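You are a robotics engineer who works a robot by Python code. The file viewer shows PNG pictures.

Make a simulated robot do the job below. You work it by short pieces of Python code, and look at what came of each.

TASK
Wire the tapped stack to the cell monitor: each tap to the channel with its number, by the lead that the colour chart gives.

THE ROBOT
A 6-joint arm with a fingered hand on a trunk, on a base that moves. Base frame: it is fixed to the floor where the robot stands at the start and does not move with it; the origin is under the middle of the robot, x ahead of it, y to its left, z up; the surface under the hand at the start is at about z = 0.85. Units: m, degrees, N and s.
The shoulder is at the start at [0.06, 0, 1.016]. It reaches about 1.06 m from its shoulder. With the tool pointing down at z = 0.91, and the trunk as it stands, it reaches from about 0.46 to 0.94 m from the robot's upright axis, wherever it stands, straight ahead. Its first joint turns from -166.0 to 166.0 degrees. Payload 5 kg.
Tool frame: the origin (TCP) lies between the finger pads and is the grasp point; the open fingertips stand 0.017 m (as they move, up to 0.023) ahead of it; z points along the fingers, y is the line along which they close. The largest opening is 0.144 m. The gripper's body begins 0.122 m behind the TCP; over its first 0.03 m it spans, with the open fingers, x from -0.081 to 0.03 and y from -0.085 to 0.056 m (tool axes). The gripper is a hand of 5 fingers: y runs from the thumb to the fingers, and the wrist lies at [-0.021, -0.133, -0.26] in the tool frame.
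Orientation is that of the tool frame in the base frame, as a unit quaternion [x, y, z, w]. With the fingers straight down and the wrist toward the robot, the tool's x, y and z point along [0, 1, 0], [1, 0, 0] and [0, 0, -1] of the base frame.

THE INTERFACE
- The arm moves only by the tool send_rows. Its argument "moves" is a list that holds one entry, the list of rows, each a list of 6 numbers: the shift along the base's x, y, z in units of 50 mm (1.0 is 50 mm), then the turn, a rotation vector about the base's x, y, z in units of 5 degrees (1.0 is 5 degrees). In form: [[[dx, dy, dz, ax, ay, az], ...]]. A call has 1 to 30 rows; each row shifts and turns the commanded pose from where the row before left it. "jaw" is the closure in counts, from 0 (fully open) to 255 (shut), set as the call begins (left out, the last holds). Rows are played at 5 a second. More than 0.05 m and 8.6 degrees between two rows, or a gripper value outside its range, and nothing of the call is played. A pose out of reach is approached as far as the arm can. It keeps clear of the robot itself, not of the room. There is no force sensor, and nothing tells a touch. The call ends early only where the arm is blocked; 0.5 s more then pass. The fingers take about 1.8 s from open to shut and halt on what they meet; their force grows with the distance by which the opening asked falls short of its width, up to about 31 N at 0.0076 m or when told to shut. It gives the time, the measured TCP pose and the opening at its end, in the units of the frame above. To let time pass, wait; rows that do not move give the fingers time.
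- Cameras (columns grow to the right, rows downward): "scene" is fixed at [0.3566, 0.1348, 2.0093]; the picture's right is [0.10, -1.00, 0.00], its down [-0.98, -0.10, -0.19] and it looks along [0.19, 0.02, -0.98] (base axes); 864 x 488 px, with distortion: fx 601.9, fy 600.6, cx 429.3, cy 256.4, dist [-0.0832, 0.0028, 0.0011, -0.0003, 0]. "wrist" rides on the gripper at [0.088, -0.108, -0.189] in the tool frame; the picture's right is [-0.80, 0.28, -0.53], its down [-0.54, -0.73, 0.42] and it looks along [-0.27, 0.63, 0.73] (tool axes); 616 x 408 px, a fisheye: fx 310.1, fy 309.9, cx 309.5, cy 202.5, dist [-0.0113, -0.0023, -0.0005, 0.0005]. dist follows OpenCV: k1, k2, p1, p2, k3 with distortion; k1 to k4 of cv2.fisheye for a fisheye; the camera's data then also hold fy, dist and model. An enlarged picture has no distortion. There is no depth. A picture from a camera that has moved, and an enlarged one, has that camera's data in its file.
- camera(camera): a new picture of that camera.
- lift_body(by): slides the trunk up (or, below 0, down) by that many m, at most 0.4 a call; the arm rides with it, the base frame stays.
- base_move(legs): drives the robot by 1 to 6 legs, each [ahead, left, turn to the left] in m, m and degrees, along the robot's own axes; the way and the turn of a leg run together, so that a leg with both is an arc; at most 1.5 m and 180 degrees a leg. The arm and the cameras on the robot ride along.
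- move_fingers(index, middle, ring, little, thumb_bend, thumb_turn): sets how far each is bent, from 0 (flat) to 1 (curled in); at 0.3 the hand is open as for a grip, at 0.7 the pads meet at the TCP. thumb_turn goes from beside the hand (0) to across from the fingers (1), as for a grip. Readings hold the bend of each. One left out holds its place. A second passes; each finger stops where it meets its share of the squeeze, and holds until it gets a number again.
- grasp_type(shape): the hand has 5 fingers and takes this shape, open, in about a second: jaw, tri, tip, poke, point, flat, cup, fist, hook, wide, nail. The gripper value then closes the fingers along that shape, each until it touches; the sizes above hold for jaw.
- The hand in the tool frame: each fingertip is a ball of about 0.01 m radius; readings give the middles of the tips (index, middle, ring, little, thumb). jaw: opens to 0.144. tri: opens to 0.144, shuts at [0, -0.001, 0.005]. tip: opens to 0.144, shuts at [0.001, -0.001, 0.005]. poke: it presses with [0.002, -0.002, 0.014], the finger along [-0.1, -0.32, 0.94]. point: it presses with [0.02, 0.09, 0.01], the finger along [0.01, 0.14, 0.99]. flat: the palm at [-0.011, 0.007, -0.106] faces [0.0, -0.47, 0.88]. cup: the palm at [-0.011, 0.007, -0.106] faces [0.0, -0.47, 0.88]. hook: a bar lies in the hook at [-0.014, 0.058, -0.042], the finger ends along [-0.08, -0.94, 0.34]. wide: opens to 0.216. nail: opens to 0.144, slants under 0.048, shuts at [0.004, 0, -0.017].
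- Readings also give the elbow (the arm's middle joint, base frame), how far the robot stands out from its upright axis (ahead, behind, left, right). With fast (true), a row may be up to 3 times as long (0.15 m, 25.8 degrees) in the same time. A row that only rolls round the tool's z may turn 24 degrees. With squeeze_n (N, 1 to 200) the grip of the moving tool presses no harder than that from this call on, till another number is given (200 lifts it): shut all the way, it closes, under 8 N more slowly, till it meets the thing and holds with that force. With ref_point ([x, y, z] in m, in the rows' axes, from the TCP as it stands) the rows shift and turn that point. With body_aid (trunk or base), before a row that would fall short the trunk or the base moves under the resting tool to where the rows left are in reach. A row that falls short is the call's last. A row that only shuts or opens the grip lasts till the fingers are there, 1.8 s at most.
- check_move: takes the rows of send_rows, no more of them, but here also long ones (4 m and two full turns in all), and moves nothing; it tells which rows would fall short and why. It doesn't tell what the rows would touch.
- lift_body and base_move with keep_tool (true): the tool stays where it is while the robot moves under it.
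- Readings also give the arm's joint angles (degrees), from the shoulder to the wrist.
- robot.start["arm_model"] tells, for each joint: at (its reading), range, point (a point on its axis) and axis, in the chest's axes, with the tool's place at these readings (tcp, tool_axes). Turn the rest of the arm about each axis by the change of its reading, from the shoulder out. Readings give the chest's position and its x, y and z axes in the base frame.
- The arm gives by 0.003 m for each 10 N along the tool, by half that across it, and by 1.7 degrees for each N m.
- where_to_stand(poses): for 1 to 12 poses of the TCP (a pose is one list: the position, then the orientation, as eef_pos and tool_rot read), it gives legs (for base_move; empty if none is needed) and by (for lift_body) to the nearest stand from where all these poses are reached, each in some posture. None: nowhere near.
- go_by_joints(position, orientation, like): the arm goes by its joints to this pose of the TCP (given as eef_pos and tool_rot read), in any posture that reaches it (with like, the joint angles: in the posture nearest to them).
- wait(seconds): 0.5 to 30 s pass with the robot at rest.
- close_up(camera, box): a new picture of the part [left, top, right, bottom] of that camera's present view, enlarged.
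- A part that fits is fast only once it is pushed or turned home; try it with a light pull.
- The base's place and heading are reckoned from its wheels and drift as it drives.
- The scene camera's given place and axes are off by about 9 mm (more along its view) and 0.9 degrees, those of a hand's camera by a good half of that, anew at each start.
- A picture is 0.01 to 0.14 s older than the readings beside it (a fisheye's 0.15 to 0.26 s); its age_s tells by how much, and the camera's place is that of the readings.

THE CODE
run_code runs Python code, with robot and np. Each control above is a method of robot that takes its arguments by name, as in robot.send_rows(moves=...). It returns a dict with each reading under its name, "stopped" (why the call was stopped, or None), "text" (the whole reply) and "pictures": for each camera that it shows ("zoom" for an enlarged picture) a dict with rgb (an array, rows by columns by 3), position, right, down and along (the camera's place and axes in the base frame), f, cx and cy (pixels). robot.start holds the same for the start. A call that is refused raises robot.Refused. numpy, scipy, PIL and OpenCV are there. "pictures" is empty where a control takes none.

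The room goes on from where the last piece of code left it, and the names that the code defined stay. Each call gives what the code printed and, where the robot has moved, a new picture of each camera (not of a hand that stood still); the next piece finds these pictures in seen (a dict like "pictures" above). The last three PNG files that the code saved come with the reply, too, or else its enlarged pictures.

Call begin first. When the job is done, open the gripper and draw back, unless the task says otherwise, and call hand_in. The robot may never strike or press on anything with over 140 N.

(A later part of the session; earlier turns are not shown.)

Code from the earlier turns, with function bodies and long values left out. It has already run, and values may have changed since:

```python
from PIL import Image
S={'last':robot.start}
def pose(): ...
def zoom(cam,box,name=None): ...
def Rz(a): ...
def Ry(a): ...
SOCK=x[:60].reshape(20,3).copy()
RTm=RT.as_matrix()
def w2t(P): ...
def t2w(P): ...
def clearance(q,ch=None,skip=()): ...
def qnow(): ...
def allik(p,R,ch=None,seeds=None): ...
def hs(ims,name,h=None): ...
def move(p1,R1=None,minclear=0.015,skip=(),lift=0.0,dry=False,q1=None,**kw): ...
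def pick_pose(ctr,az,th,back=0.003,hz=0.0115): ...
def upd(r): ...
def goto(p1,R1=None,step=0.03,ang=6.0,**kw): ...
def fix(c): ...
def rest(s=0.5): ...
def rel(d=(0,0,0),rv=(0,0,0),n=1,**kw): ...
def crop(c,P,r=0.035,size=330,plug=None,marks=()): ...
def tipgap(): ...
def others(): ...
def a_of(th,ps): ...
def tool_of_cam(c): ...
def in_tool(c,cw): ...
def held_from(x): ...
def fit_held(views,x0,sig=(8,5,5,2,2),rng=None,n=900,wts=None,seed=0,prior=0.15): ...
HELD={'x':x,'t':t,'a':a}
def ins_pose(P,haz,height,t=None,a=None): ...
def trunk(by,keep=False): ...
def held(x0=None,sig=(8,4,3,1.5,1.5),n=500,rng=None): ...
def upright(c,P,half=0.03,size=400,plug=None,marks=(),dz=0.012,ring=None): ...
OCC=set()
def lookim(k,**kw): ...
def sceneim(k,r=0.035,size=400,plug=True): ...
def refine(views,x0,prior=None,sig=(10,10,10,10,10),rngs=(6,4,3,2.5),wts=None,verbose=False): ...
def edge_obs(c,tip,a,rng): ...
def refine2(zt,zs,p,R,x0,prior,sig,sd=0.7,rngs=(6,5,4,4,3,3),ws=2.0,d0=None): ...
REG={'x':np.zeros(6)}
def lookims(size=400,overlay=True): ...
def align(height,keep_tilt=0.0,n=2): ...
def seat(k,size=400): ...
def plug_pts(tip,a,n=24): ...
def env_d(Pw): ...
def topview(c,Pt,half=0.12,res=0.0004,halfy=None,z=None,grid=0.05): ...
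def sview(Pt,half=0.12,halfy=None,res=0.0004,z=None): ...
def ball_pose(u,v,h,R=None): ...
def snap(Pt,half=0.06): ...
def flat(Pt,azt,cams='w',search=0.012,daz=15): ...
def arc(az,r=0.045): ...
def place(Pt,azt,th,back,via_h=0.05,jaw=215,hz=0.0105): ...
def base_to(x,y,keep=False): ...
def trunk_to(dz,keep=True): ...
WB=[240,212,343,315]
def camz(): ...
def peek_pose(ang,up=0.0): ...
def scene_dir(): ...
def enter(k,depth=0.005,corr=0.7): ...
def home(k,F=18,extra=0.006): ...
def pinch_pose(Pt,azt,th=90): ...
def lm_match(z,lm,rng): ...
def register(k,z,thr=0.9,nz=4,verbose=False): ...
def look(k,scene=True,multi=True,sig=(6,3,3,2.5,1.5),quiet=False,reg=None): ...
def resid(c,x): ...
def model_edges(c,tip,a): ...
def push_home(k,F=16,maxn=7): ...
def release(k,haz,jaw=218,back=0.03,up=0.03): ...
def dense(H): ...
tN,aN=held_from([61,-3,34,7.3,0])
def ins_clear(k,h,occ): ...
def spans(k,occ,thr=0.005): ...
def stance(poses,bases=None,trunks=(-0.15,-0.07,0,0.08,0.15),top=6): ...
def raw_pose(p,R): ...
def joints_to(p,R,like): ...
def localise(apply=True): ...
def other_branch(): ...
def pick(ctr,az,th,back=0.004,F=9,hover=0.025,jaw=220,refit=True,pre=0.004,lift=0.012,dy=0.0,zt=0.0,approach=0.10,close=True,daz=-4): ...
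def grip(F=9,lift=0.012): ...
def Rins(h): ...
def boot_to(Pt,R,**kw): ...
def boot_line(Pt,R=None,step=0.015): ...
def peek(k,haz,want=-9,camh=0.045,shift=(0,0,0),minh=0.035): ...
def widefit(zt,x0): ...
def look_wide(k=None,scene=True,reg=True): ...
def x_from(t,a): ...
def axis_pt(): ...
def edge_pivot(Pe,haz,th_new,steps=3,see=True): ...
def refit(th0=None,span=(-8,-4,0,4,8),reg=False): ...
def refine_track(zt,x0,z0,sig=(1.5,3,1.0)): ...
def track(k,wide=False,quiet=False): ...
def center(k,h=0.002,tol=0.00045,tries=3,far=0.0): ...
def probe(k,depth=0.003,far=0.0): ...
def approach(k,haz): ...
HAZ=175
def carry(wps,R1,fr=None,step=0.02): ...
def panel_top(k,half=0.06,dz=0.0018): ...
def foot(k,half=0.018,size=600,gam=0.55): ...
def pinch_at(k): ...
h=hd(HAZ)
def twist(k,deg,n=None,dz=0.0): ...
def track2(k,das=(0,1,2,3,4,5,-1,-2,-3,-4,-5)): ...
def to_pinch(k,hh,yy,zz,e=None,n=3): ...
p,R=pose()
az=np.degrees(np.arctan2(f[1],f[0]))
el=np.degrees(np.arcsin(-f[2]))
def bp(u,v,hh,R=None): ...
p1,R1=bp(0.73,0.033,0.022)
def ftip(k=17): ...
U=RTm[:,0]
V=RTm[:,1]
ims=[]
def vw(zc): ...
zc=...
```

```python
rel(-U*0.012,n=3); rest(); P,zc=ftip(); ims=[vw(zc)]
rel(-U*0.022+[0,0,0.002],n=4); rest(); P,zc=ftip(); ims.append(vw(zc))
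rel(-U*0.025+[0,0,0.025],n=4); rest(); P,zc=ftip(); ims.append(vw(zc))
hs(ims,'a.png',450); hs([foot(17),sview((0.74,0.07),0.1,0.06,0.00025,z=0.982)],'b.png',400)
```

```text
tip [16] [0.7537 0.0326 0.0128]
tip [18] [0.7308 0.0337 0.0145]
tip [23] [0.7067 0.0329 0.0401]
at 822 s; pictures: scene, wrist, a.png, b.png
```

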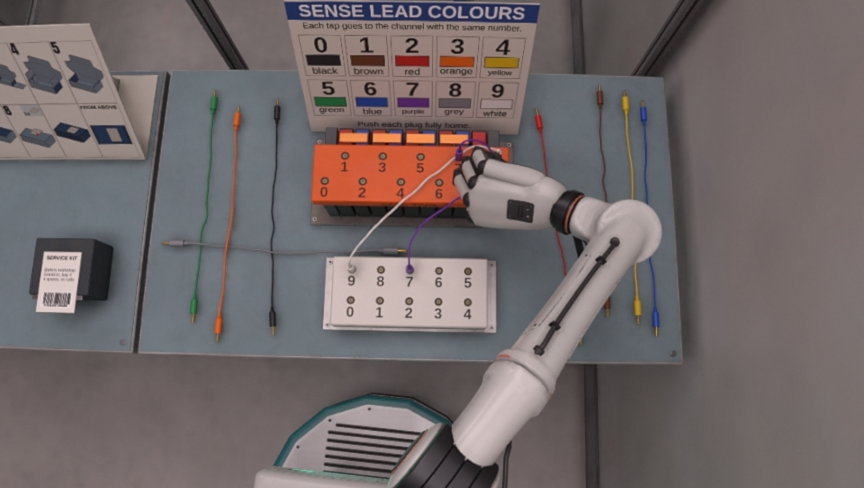

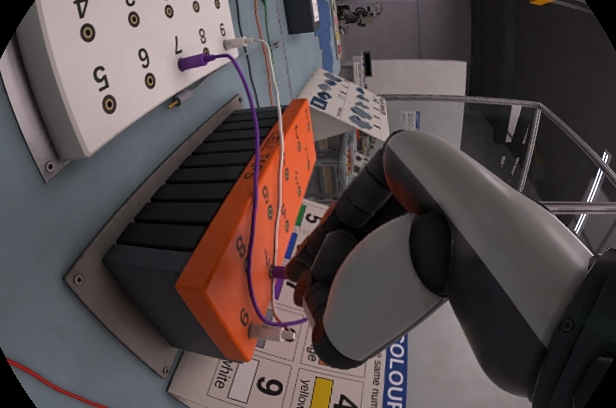

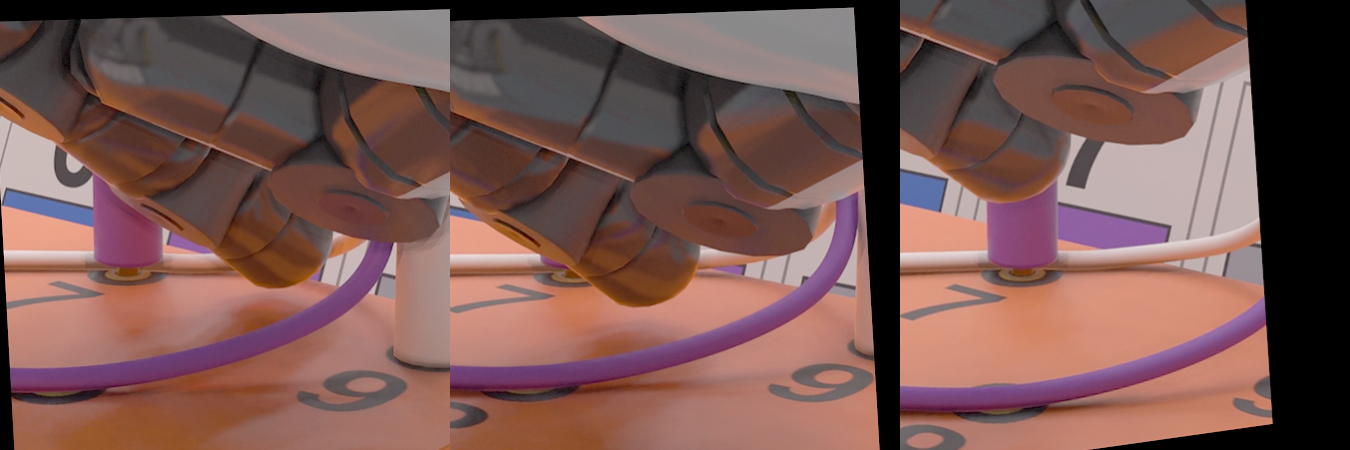

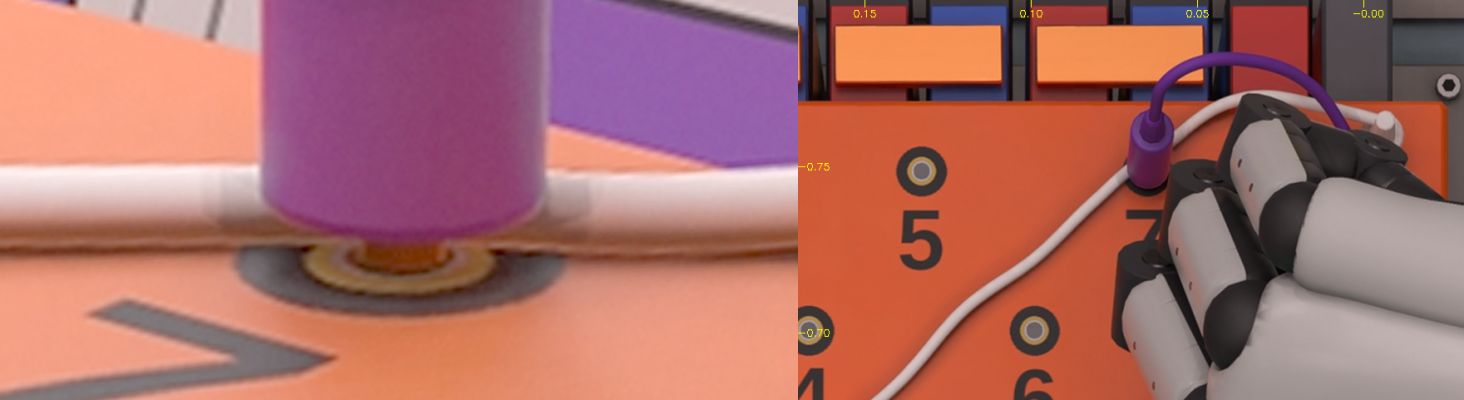

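```python
def ftip_to(u,v,hh,k=17,n=None,P=None):
    if P is None: P,_=ftip(k)
    d=t2w([u,v,SOCK[k][2]+hh])-t2w(P); rel(d,n=n or max(2,int(np.linalg.norm(d)/0.007))); rest(); return ftip(k)
P,zc=ftip_to(0.712,0.080,0.02,P=P); P,zc=ftip_to(0.712,0.080,0.0108,P=P); ims=[]
P,zc=ftip_to(0.733,0.089,0.0106,P=P); ims.append(foot(17,half=0.035))
P,zc=ftip_to(0.746,0.089,0.0106,P=P); ims.append(foot(17,half=0.035))
P,zc=ftip_to(0.757,0.089,0.0106,P=P); ims.append(foot(17,half=0.035))
Image.fromarray(np.vstack(ims)).save('a.png')
```

```text
tip [16] [0.7118 0.0808 0.0187]
tip [15] [0.7119 0.0797 0.0111]
tip [16] [0.7322 0.0908 0.0103]
tip [13] [0.7476 0.0881 0.0115]
tip [13] [0.7558 0.0926 0.0102]
at 829 s; pictures: scene, wrist, a.png
```

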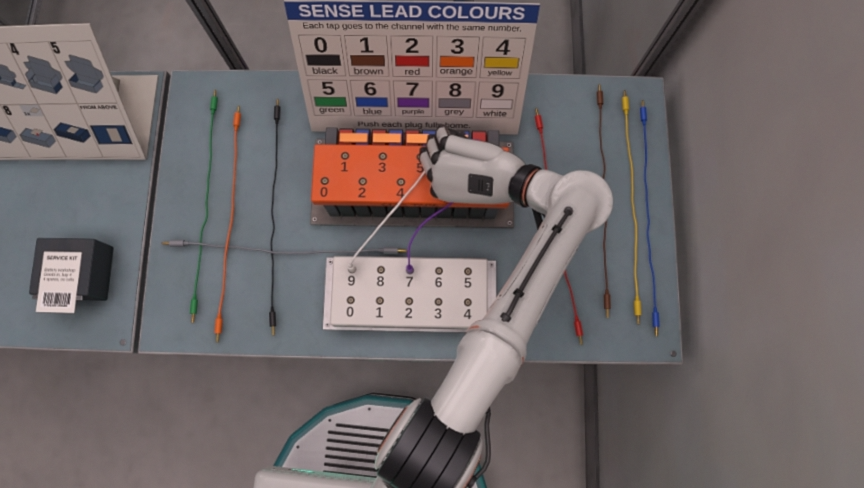

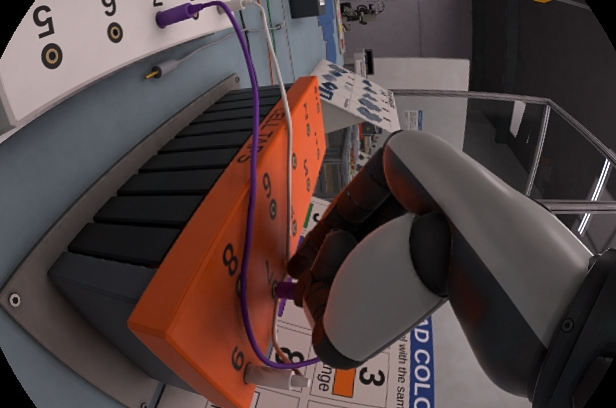

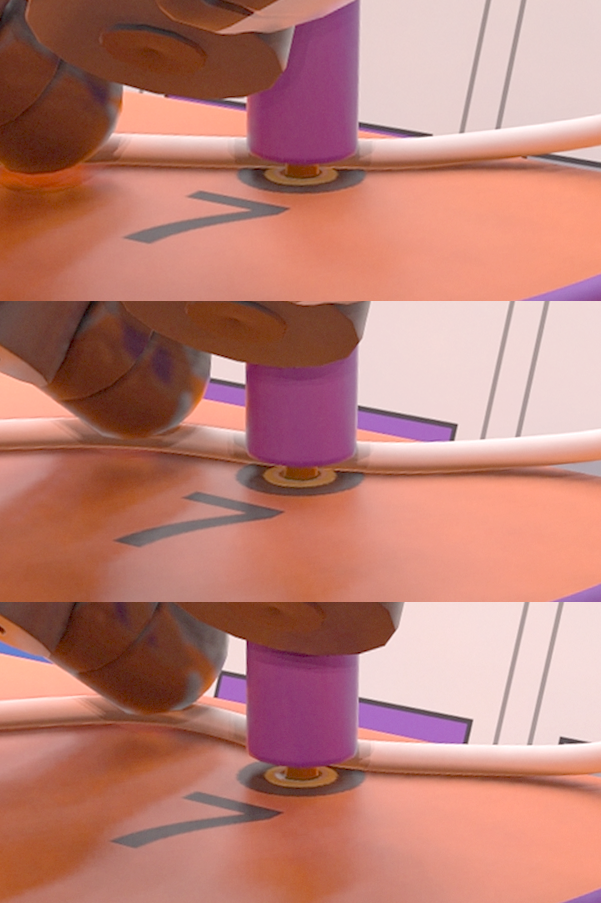

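```python
ims=[]
rel(U*0.004+V*0.001,n=2); rest(); P,zc=ftip(); ims.append(foot(17,half=0.035))
rel(U*0.004+V*0.001,n=2); rest(); P,zc=ftip(); ims.append(foot(17,half=0.035))
Image.fromarray(np.vstack(ims)).save('a.png')
```

```text
tip [15] [0.7586 0.0877 0.0106]
tip [13] [0.7653 0.0926 0.011 ]
at 832 s; pictures: scene, wrist, a.png
```

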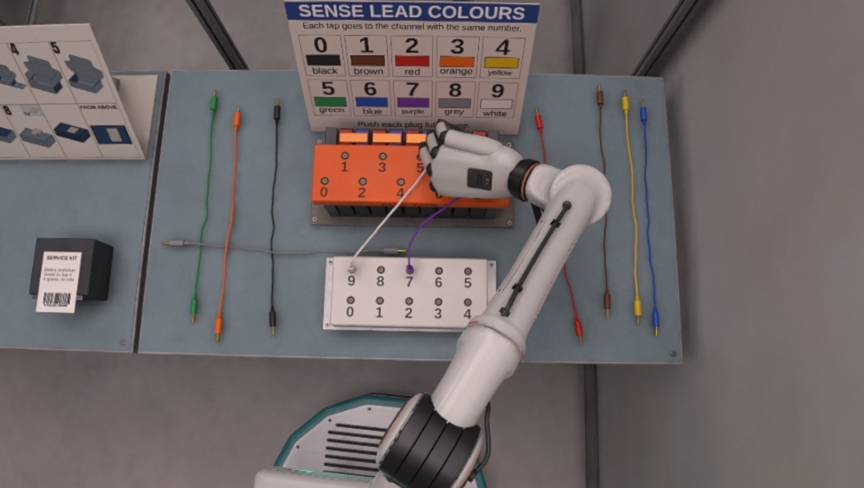

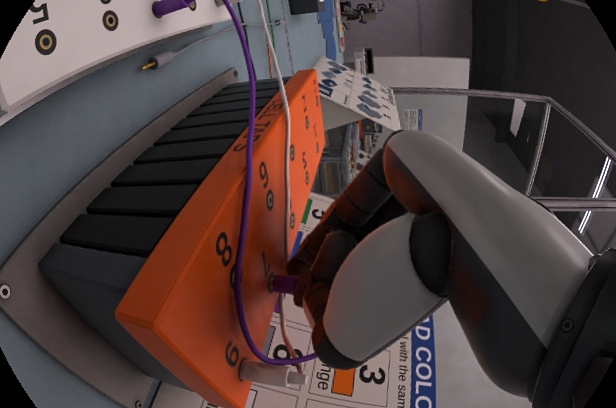

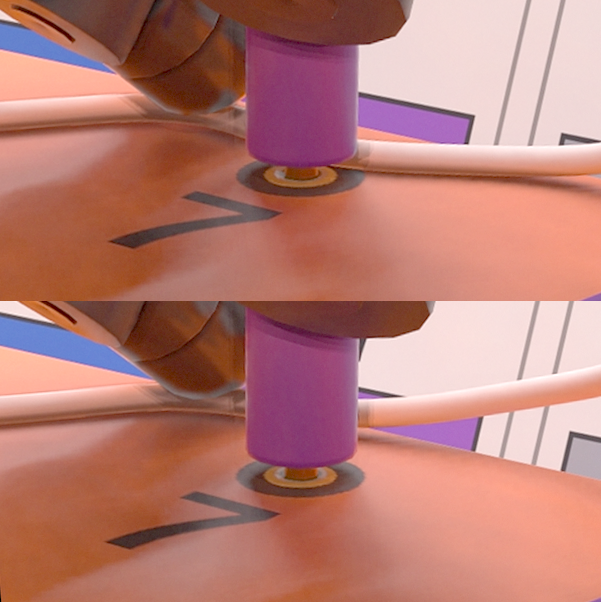

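```python
ims=[]
rel(-U*0.010+[0,0,0.001],n=5); rest(); P,zc=ftip(); ims.append(foot(17,half=0.035))
rel(-U*0.015+[0,0,0.002],n=6); rest(); P,zc=ftip(); ims.append(foot(17,half=0.035))
rel(-U*0.03+[0,0,0.03],n=5); rest(1.5); P,zc=ftip(); ims.append(foot(17,half=0.035))
Image.fromarray(np.vstack(ims)).save('a.png'); hs([sview((0.74,0.07),0.1,0.06,0.00025,z=0.982)],'b.png',400)
```

```text
tip [12] [0.7536 0.0881 0.0115]
tip [14] [0.7394 0.0911 0.0133]
tip [17] [0.7085 0.0923 0.0442]
at 839 s; pictures: scene, wrist, a.png, b.png
```

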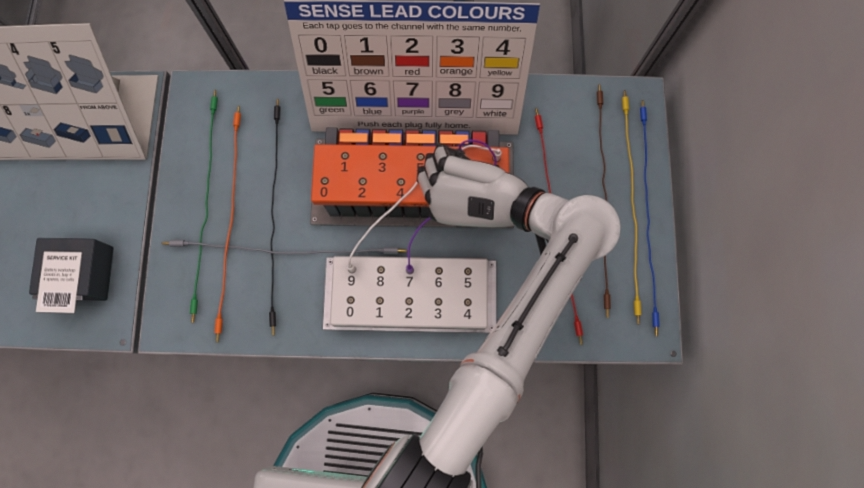

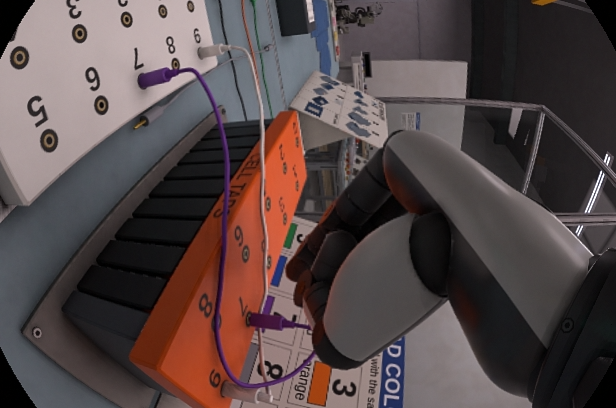

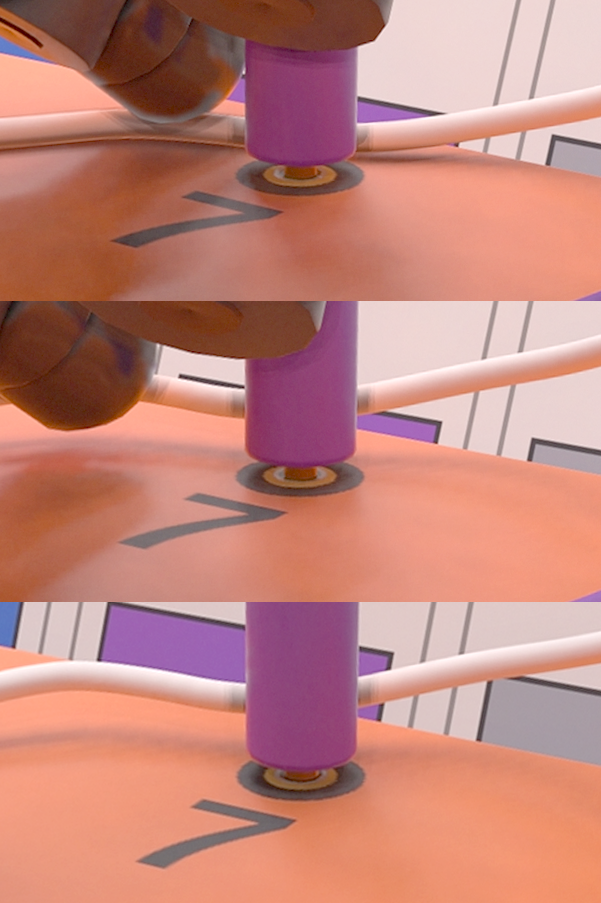

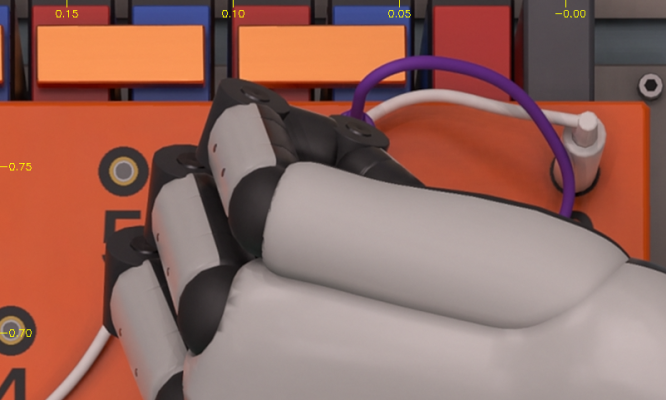

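```python
rel(-U*0.05+[0,0,0.05],n=3); rest()
upd(robot.grasp_type(shape='nail')); rel(jaw=218,squeeze_n=9); rest()
HELD['x']=np.array([62,-3,33.5,7.0,-0.5]); HELD['t'],HELD['a']=held_from(HELD['x'])
pg,Rg=ins_pose(SOCK[17],HAZ,-0.0148)
move(pg+h*0.06+[0,0,0.05],Rg); goto(pg+h*0.03+[0,0,0.014],Rg,step=0.012); rest()
REG['x']=np.zeros(6); to_pinch(17,0.02,0.0,0.024); to_pinch(17,0.007,0.0,0.020); e,zc=pinch_at(17); a0=foot(17,half=0.03)
hs([a0],'a.png')
```

```text
pinch h,y,z mm [38.7  1.3 33.3] lm [12] gap 42.4
pinch h,y,z mm [19.8 -0.7 24.2] lm [9] gap 42.4
pinch h,y,z mm [ 5.9  0.9 20. ] lm [3] gap 42.4
at 852 s; pictures: scene, wrist, a.png
```

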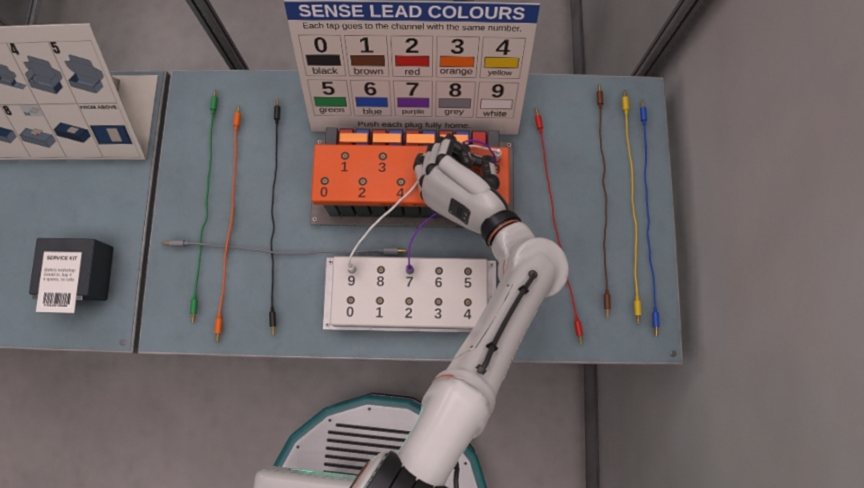

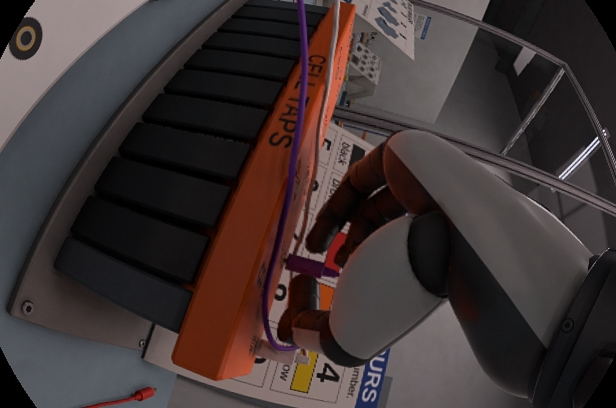

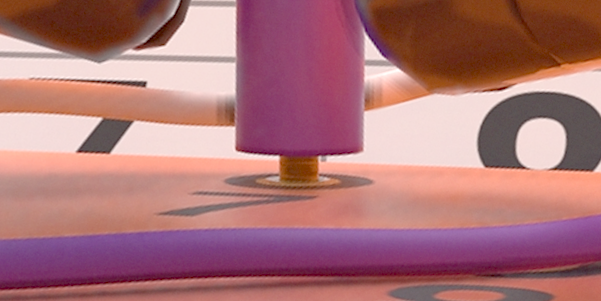

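```python
rel(jaw=255,squeeze_n=9); rest(0.8); rel(squeeze_n=19); rest()
HELD['x']=np.array([63,-2.5,34.8,6.5,-1.5]); HELD['t'],HELD['a']=held_from(HELD['x'])
track2(17,(0,-1,1))
for i in range(6):
    rel([0,0,-0.0025]); rest(); e,a=track2(17,(0,-0.7,0.7,-1.5,-2.5))
    if e[2]<-0.0173 or tipgap()<23: break
hs(lookims(400)+[foot(17)],'a.png',400)
```

```text
track lm [3] 0.32 held [63.3 -2.4 34.9  6.5 -1.8] [34.] gap 26.4 | far,left,z [ -1.8  -0.  -15. ] tilt [-1.4  0.7]
track lm [2] 1.16 held [63.4 -2.3 34.1  6.5 -1.5] [34.] gap 26.0 | far,left,z [ -1.1   0.  -15.1] tilt [-1.5  0.8]
track lm [] 1.2 held [62.9 -2.5 34.1  6.5 -1.4] [36.] gap 27.0 | far,left,z [ -0.3   0.3 -15.9] tilt [-1.   0.6]
track lm [] 1.2 held [63.1 -2.5 33.9  6.5 -1.4] [32.] gap 27.0 | far,left,z [ -1.5   0.7 -16.8] tilt [-1.1  0.6]
track lm [] 1.2 held [63.1 -2.4 33.5  6.5 -1.3] [29.] gap 27.0 | far,left,z [ -0.8   1.  -17.2] tilt [-1.1  0.6]
track lm [] 1.2 held [62.9 -2.6 32.7  6.5 -1.1] [26.] gap 26.4 | far,left,z [  0.   -0.7 -17.6] tilt [-0.7  0.4]
at 860 s; pictures: scene, wrist, a.png
```

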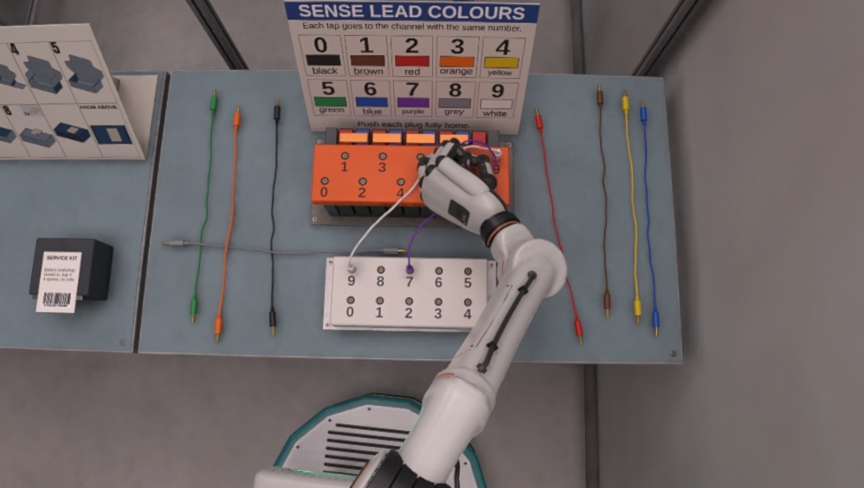

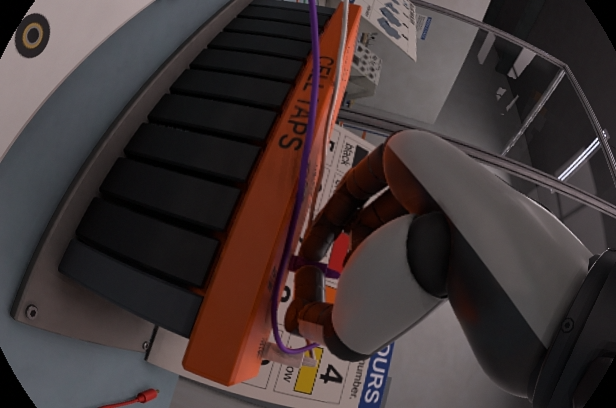

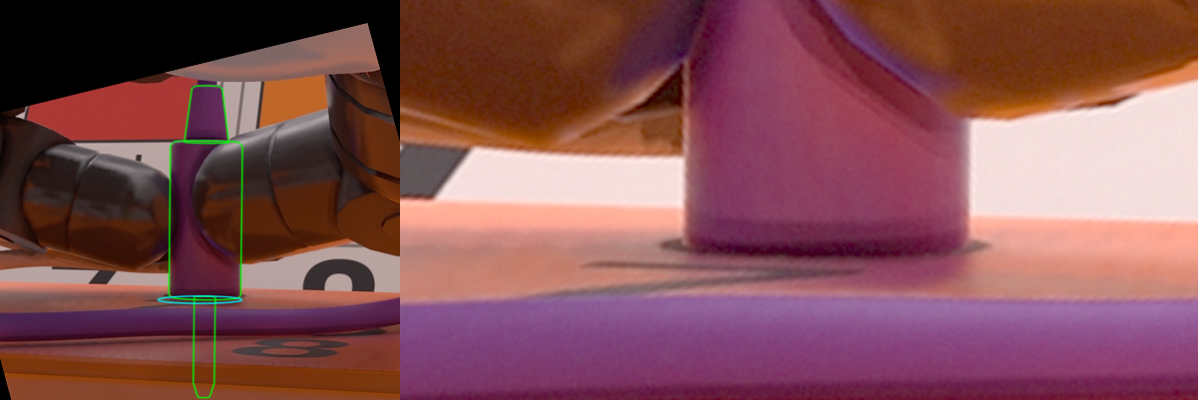

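```python
rel([0,0,0.007],n=2); rel(jaw=218,squeeze_n=9); rest(); a0=foot(17); OCC.add(17)
rel(h*0.012+[0,0,0.005],n=3); rest(); e,zc=pinch_at(17); a1=foot(17); a2=foot(19)
rel(h*0.02+[0,0,0.012],n=3); rel(h*0.04+[0,0,0.04],n=3); rel(h*0.03+[0,0,0.05],n=2); rest()
Image.fromarray(np.vstack([a0,a1,a2])).save('a.png')
```

```text
pinch h,y,z mm [17.   0.9 19.2] lm [2] gap 43.3
at 868 s; pictures: scene, wrist, a.png
```

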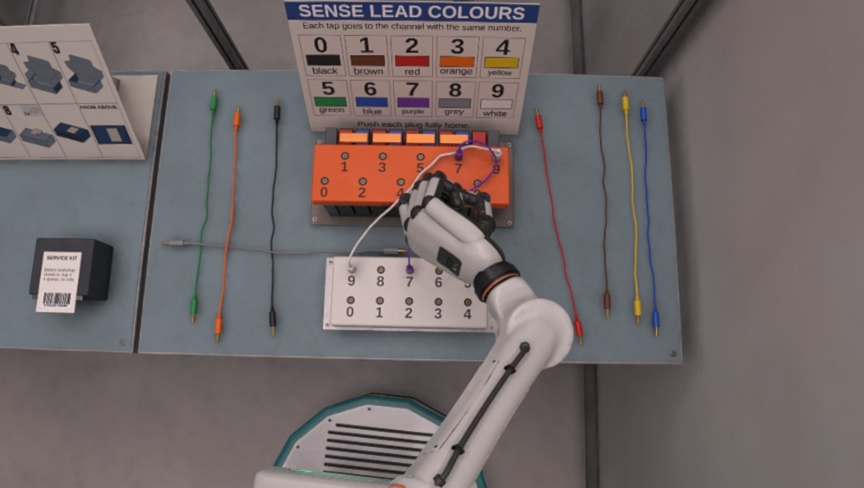

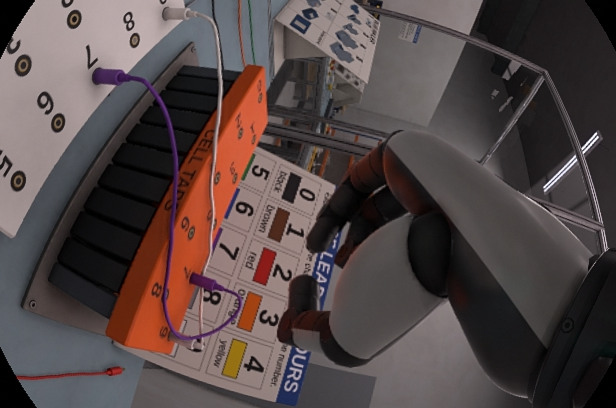

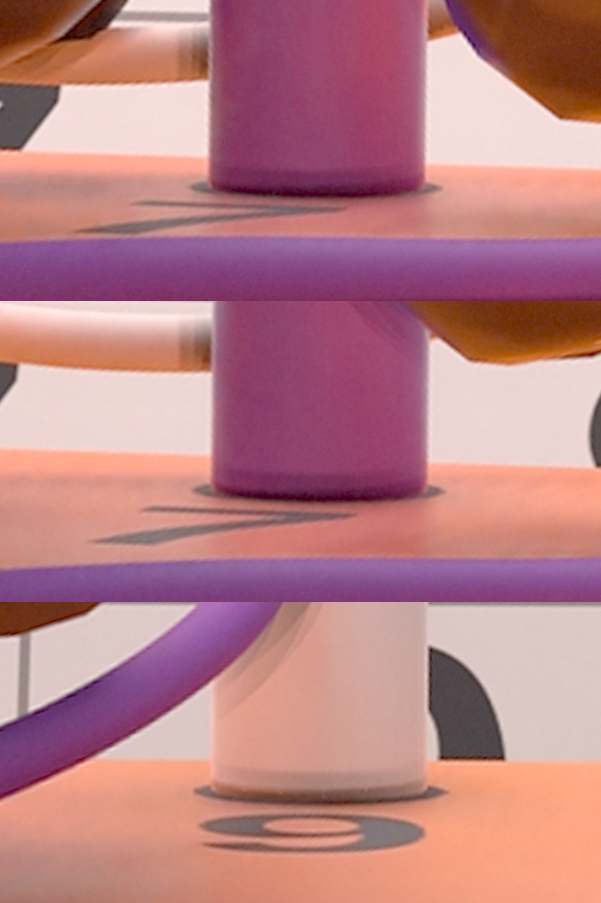

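```python
p,R=pose(); move(p+[-0.10,-0.12,0.05],R); rest()
a=sview((0.66,0.14),0.20,0.15,0.0005,z=0.98); b=sview((0.69,0.50),0.19,0.30,0.0008)
hs([a,b],'a.png',700)
for k,occ in ((8,OCC),(18,OCC),(18,OCC|{16}),(8,OCC|{6}),(16,OCC|{18}),(16,OCC),(6,OCC|{8})): print(k,sorted(occ),spans(k,occ,0.003))
```

```text
8 [7, 9, 17, 19] [(70, 135, 14), (235, 265, 10)]
18 [7, 9, 17, 19] [(70, 75, 9), (135, 235, 39)]
18 [7, 9, 16, 17, 19] [(75, 75, 4), (175, 235, 24)]
8 [6, 7, 9, 17, 19] [(70, 135, 14), (265, 265, 4)]
16 [7, 9, 17, 18, 19] [(70, 185, 46)]
16 [7, 9, 17, 19] [(70, 235, 51)]
6 [7, 8, 9, 17, 19] [(85, 110, 10), (135, 135, 3), (195, 270, 40)]
at 871 s; pictures: scene, wrist, a.png
```

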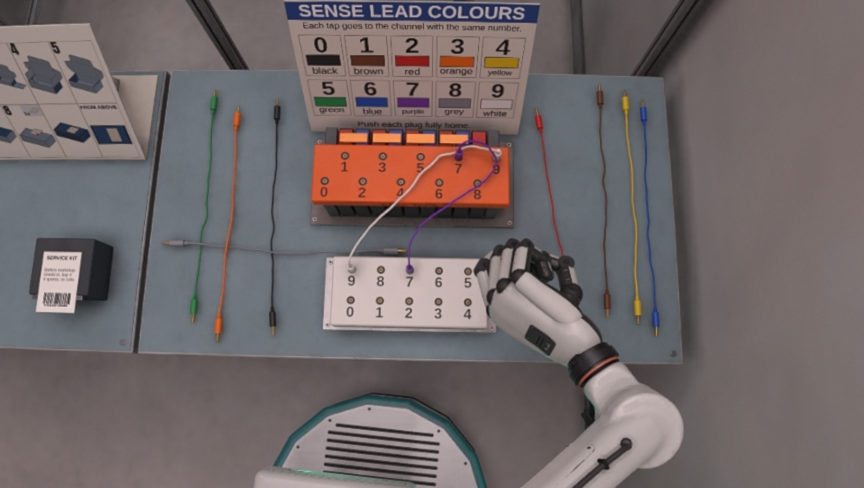

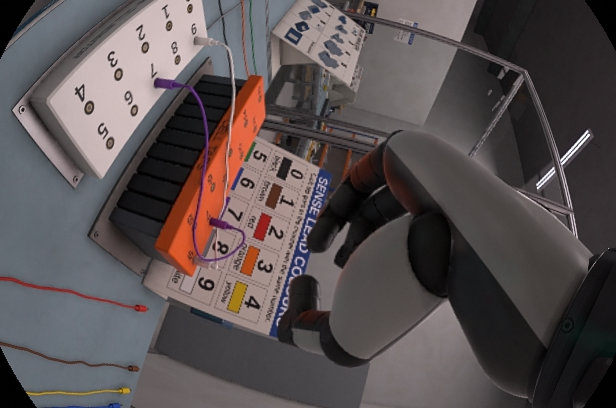

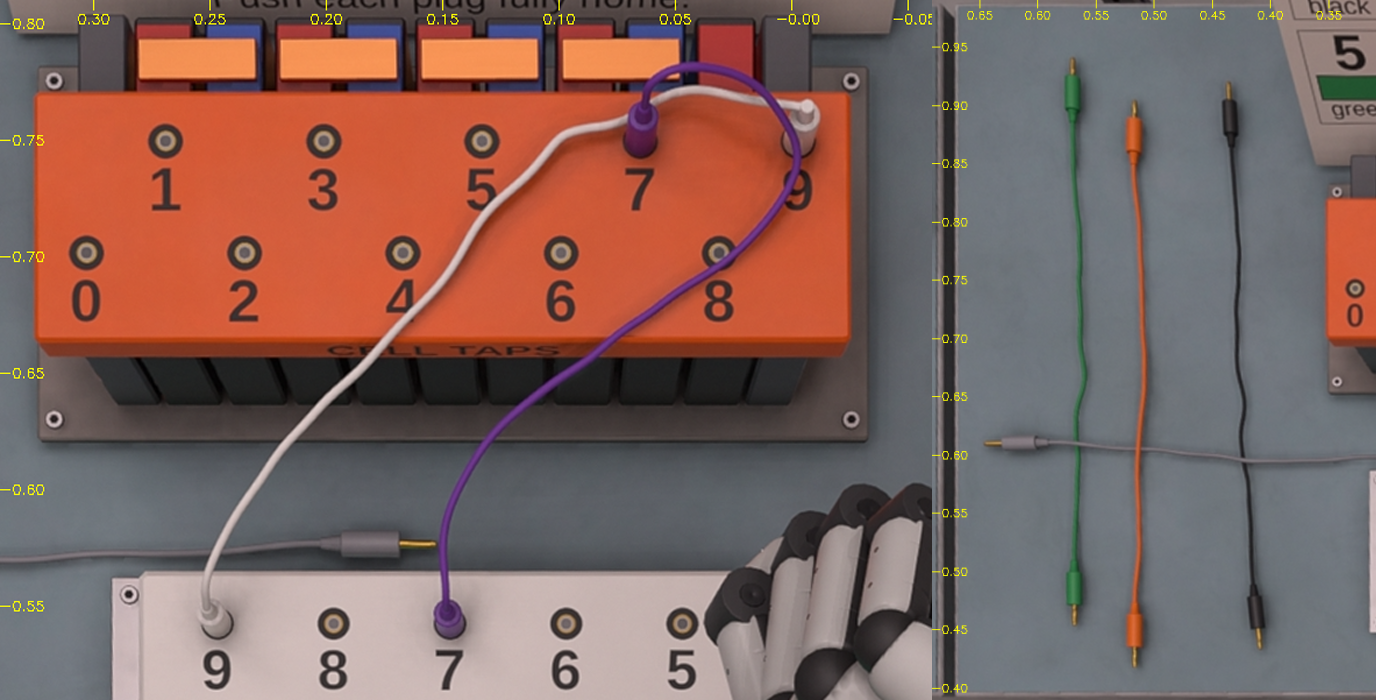

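```python
upd(robot.grasp_type(shape='poke'))
R0=Rins(175); f=R0.apply([-0.1,-0.32,0.94]); az=np.degrees(np.arctan2(f[1],f[0])); el=np.degrees(np.arcsin(-f[2]))
def Rpoke(heading,elev): return Rz(heading)*Ry(elev-el)*Rz(-az)*R0
Rk=Rpoke(-15,55)
for P in ((0.712,0.042,0.06),(0.712,0.042,0.011),(0.68,0.015,0.011)):
    print(move(*bp(*P),dry=True,minclear=-0.02))
move(*bp(0.70,0.042,0.07)); goto(*bp(0.712,0.043,0.024),step=0.012); rest(); REG['x']=np.zeros(6); P,zc=ftip(18)
hs([foot(18,half=0.05)],'a.png')
```

```text
{'n': 9, 'clear': (0.0491, 'plug17', 0), 'margin': 42.1, 'q6': 92.9, 'end': [31, 38, 66, -91, -101, 72]}
{'n': 10, 'clear': (0.0134, 'stack', 6), 'margin': 41.4, 'q6': 91.4, 'end': [31, 40, 70, -92, -97, 66]}
{'n': 9, 'clear': (0.0139, 'stack', 5), 'margin': 41.7, 'q6': 93.5, 'end': [34, 39, 73, -92, -100, 64]}
tip [20] [0.7096 0.0409 0.0233]
at 876 s; pictures: scene, wrist, a.png
```

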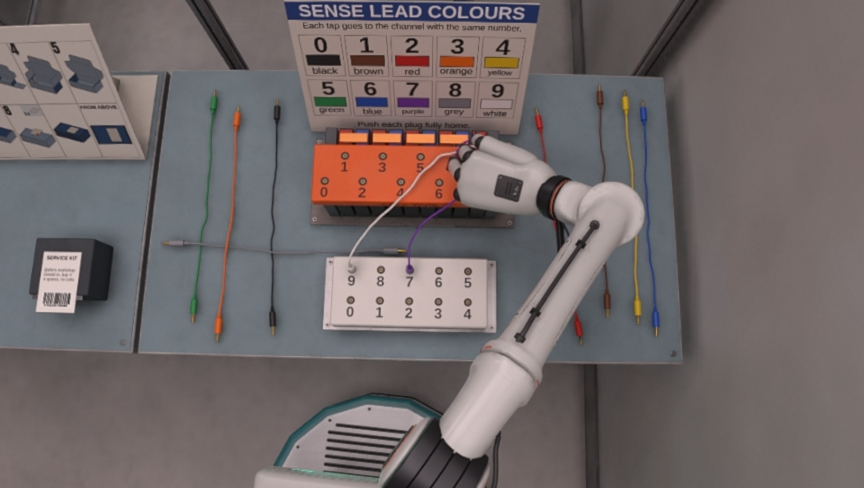

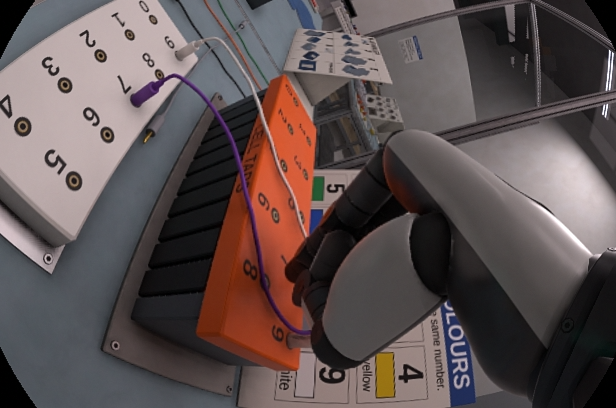

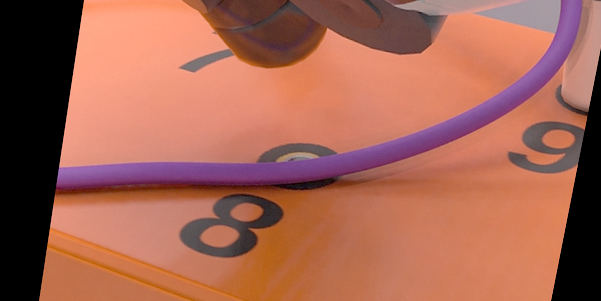

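```python
P,zc=ftip_to(0.712,0.041,0.011,k=18,P=P); ims=[]
P,zc=ftip_to(0.678,0.017,0.011,k=18,P=P,n=8); ims.append(foot(18,half=0.05))
P,zc=ftip_to(0.700,0.032,0.013,k=18,P=P,n=6); ims.append(foot(18,half=0.05))
rel([0,0,0.03],n=3); rest(); P,zc=ftip(18); ims.append(foot(18,half=0.05))
Image.fromarray(np.vstack(ims)).save('a.png'); hs(list(panel_top(18)),'b.png',400)
```

```text
tip [18] [0.7127 0.041  0.0112]
tip [25] [0.6768 0.017  0.011 ]
tip [21] [0.7007 0.0319 0.0129]
tip [23] [0.7006 0.0316 0.0428]
at 883 s; pictures: scene, wrist, a.png, b.png
```

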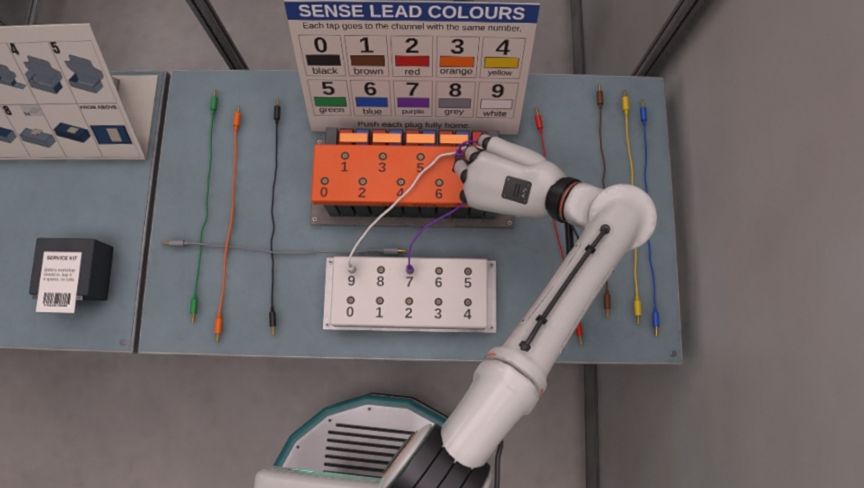

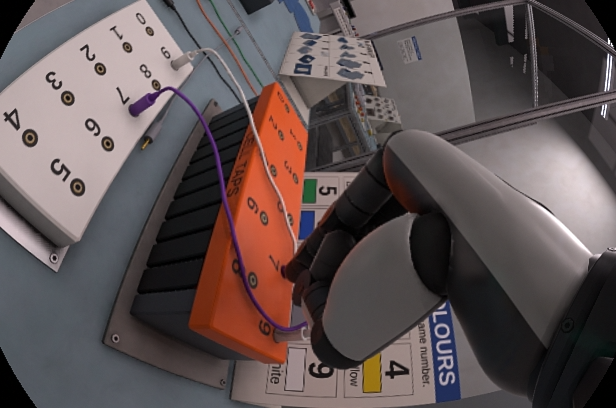

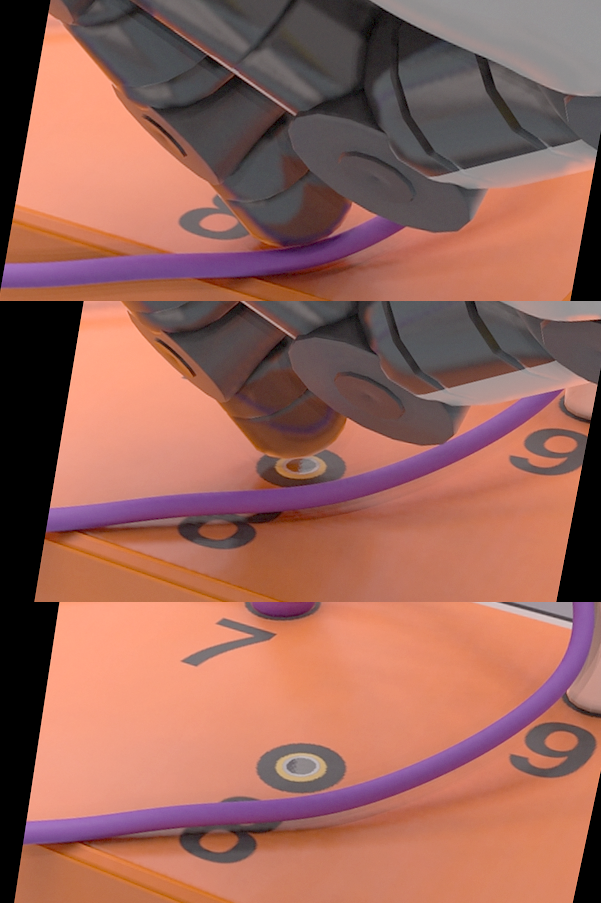

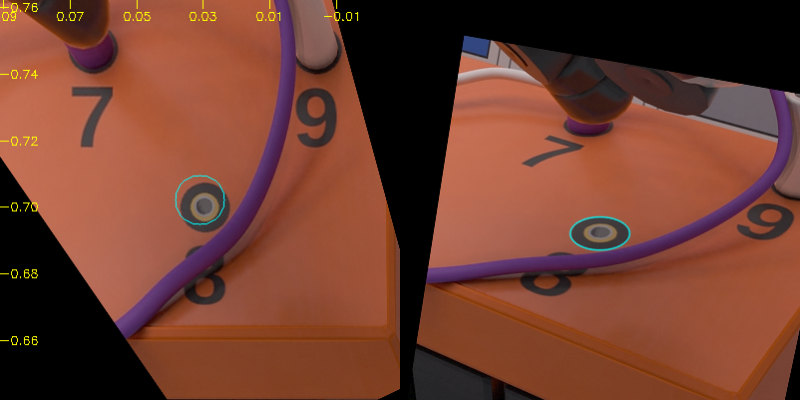

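```python
rel([-0.06,0,0.08],n=3); rest()
upd(robot.grasp_type(shape='nail')); rel(jaw=220,squeeze_n=9)
f=flat((0.611,0.615),90,'s'); GC,GA=f[0],f[1]
def boot_pose(Pt,R,t=None,a=None):
    t=tN if t is None else t; a=aN if a is None else a
    return t2w(Pt)-R.apply(t-0.056*a),R
def RinsN(h): return ins_pose(np.zeros(3),h,0,tN,aN)[1]
pp=pick_pose(GC,GA-4,59,0.004,0.0095)
ex=boot_pose((0.63,0.80,1.12),pp[1])
hi=boot_pose((0.50,0.60,1.32),RinsN(110))
print('A'); stance([pp,ex,hi],bases=[(-0.03,0.25),(-0.05,0.45),(-0.05,0.6),(-0.1,0.5),(0,0.7)],top=8)
ld=boot_pose((0.44,-0.05,1.25),RinsN(120))
for hh in (100,115,130):
    print('B',hh,round(ins_clear(8,hh,OCC)*1000,1)); stance([ld,ins_pose(SOCK[8],hh,-0.018,tN,aN)],bases=[(-0.1,0.0),(-0.1,0.15),(-0.1,0.3),(-0.1,0.45)],top=4)
hs([f[3]],'a.png')
```

```text
flat s [0.6097 0.6142] az_t 91.0 score 5.9
A
(297, (0, 0.7), -0.15, [[28, 0, 119, 39, 61, -67], [-3, -10, 91, 8, 71, -13], [-24, -28, 89, -76, 84, -46]])
(302, (0, 0.7), -0.07, [[28, 7, 124, 50, 54, -79], [-3, -12, 104, 15, 59, -16], [-24, -34, 105, -77, 77, -35]])
(307, (0, 0.7), 0, [[28, 15, 126, 61, 50, -91], [-3, -12, 114, 23, 49, -20], [-24, -38, 118, -78, 71, -25]])
(348, (-0.05, 0.6), -0.15, [[13, 2, 116, 43, 48, -53], [-16, 1, 80, 0, 65, 3], [-38, -15, 79, -89, 95, -40]])
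(359, (0, 0.7), 0.08, [[28, 26, 126, 74, 47, -107], [-3, -9, 123, 36, 39, -30], [-24, -41, 131, -82, 65, -12]])
(361, (-0.05, 0.6), -0.07, [[13, 9, 121, 58, 42, -68], [-16, -2, 94, 7, 52, 2], [-38, -20, 96, -89, 88, -27]])
(378, (-0.05, 0.6), 0, [[13, 16, 124, 73, 39, -84], [-16, -1, 103, 15, 41, -1], [-38, -23, 108, -89, 82, -17]])
(385, (-0.1, 0.5), -0.15, [[-1, 8, 109, 42, 38, -37], [-25, 15, 62, -8, 66, 14], [-45, 2, 62, -96, 102, -41]])
B 100 7.6
(137, (-0.1, 0.0), 0.15, [[-20, -25, 140, -101, 41, 26], [-47, 54, 89, -105, 84, 47]])
(152, (-0.1, 0.0), 0.08, [[-20, -28, 133, 116, -43, -151], [-47, 46, 91, 126, -85, -91]])
(153, (-0.1, 0.0), 0.15, [[-20, -25, 141, 101, -41, -133], [-47, 54, 89, 123, -84, -85]])
(163, (-0.1, 0.0), 0.08, [[-20, -28, 133, -86, 43, 7], [-47, 46, 91, -104, 85, 40]])
B 115 14.2
(125, (-0.1, 0.0), 0.15, [[-20, -25, 141, 101, -41, -133], [-46, 47, 103, 103, -73, -81]])
(141, (-0.1, 0.0), 0.08, [[-20, -28, 133, 116, -43, -151], [-46, 38, 105, 106, -72, -89]])
(151, (-0.1, 0.0), 0.15, [[-20, -25, 140, -101, 41, 26], [-46, 47, 103, -117, 73, 59]])
(171, (-0.1, 0.0), 0.08, [[-20, -28, 133, -86, 43, 7], [-46, 38, 105, -114, 72, 51]])
B 130 6.7
(145, (-0.1, 0.0), 0.15, [[-20, -25, 141, 101, -41, -133], [-43, 42, 115, 80, -66, -73]])
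(160, (-0.1, 0.0), 0.08, [[-20, -28, 133, 116, -43, -151], [-43, 32, 117, 83, -62, -83]])
(175, (-0.1, 0.0), 0.15, [[-20, -25, 140, -101, 41, 26], [-43, 42, 115, -136, 66, 71]])
(182, (-0.1, 0.0), -0.15, [[-20, -24, 97, -63, 62, -38], [-43, 8, 112, -103, 55, 28]])
at 889 s; pictures: scene, wrist, a.png
```

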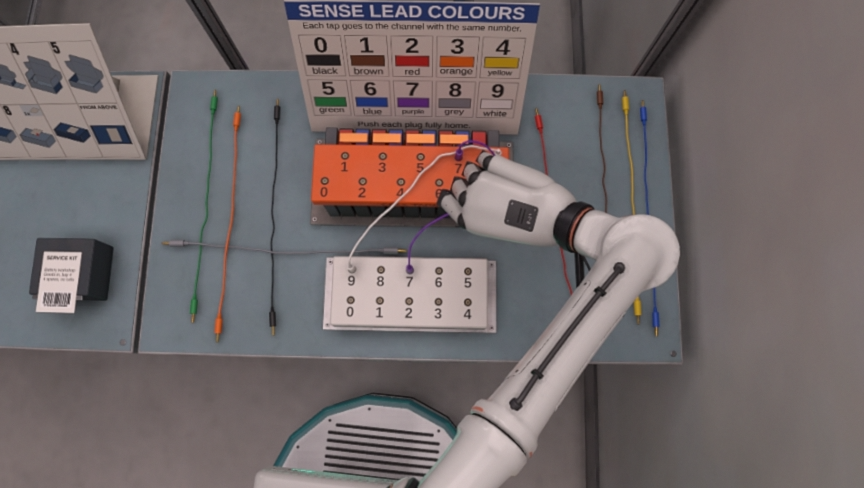

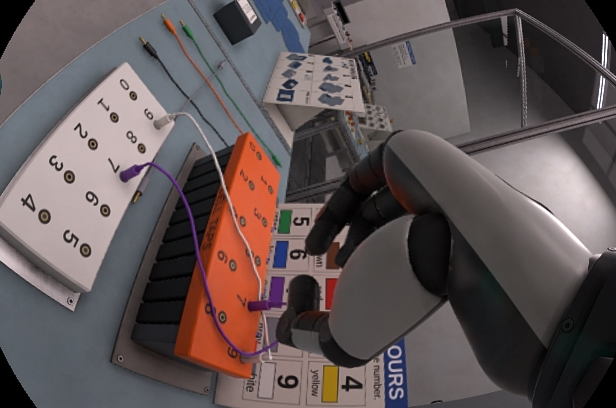

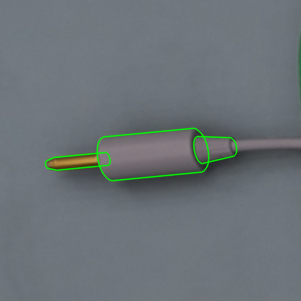

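```python
p,R=pose(); move([0.60,0.15,1.25],R); 
base_to(-0.04,0.55); rest(); print(pose()[0], {k:v for k,v in S['last'].items() if 'stand' in k or 'out' in k})
p1,R1=pp[0]+[0,-0.05,0.36],pp[1]
c=[q for q in allik(p1,R1) if q[5]>0]; print(c,qnow())
q=qnow()
for q1 in c: print(min((clearance(q+(q1-q)*t) for t in np.linspace(0,1,25)),key=lambda c:c[0]))
```

```text
base [-0.038  0.552  1.057]
[0.5903 0.455  1.2497] {'stands out': [0.671, 0.319, 0.319, 0.335]}
[array([ 13.4586,  -4.922 ,   0.    ,  99.7114,  22.0379,  67.943 , -36.7116])] [  31.8   14.3    0.    72.7  -84.3 -115.1   93.6]
(0.2042, 'sign2', 1)
at 893 s; pictures: scene, wrist
```

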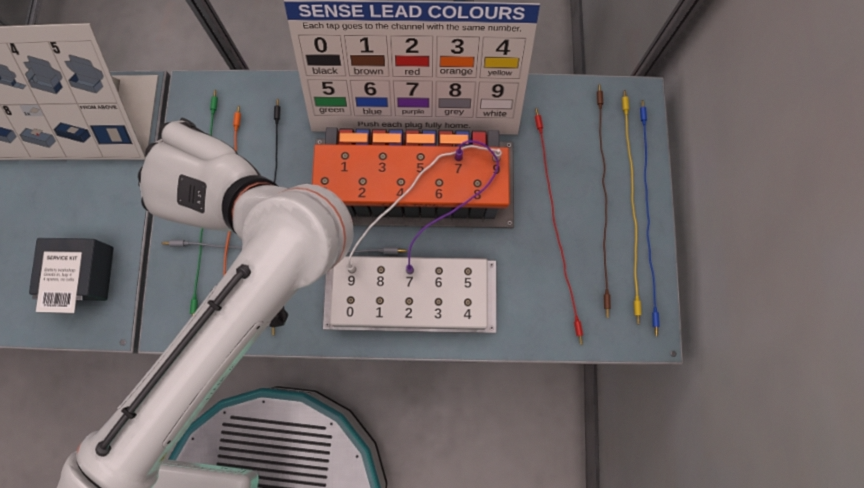

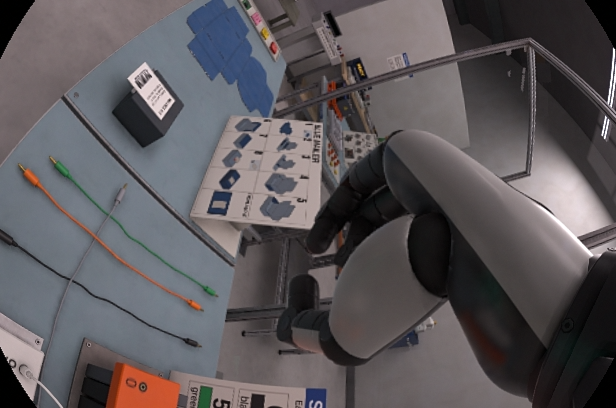

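```python
joints_to(p1,R1,c[0]); trunk_to(-0.12); rest(); localise()
move(pp[0]+[0,0,0.12],pp[1]); rest()
f=flat((0.610,0.614),91,'w'); f2=flat((0.610,0.614),91,'s')
hs([f[3],f2[3],snap((0.61,0.60))],'a.png',400)
```

```text
joints [13.7, -5.0, 0.0, 99.8, 22.1, 68.3, -37.2]
localise: too few
flat w [0.6104 0.617 ] az_t 89.0 score 4.6
flat s [0.5995 0.6108] az_t 75.0 score 6.2
at 906 s; pictures: scene, wrist, a.png
```

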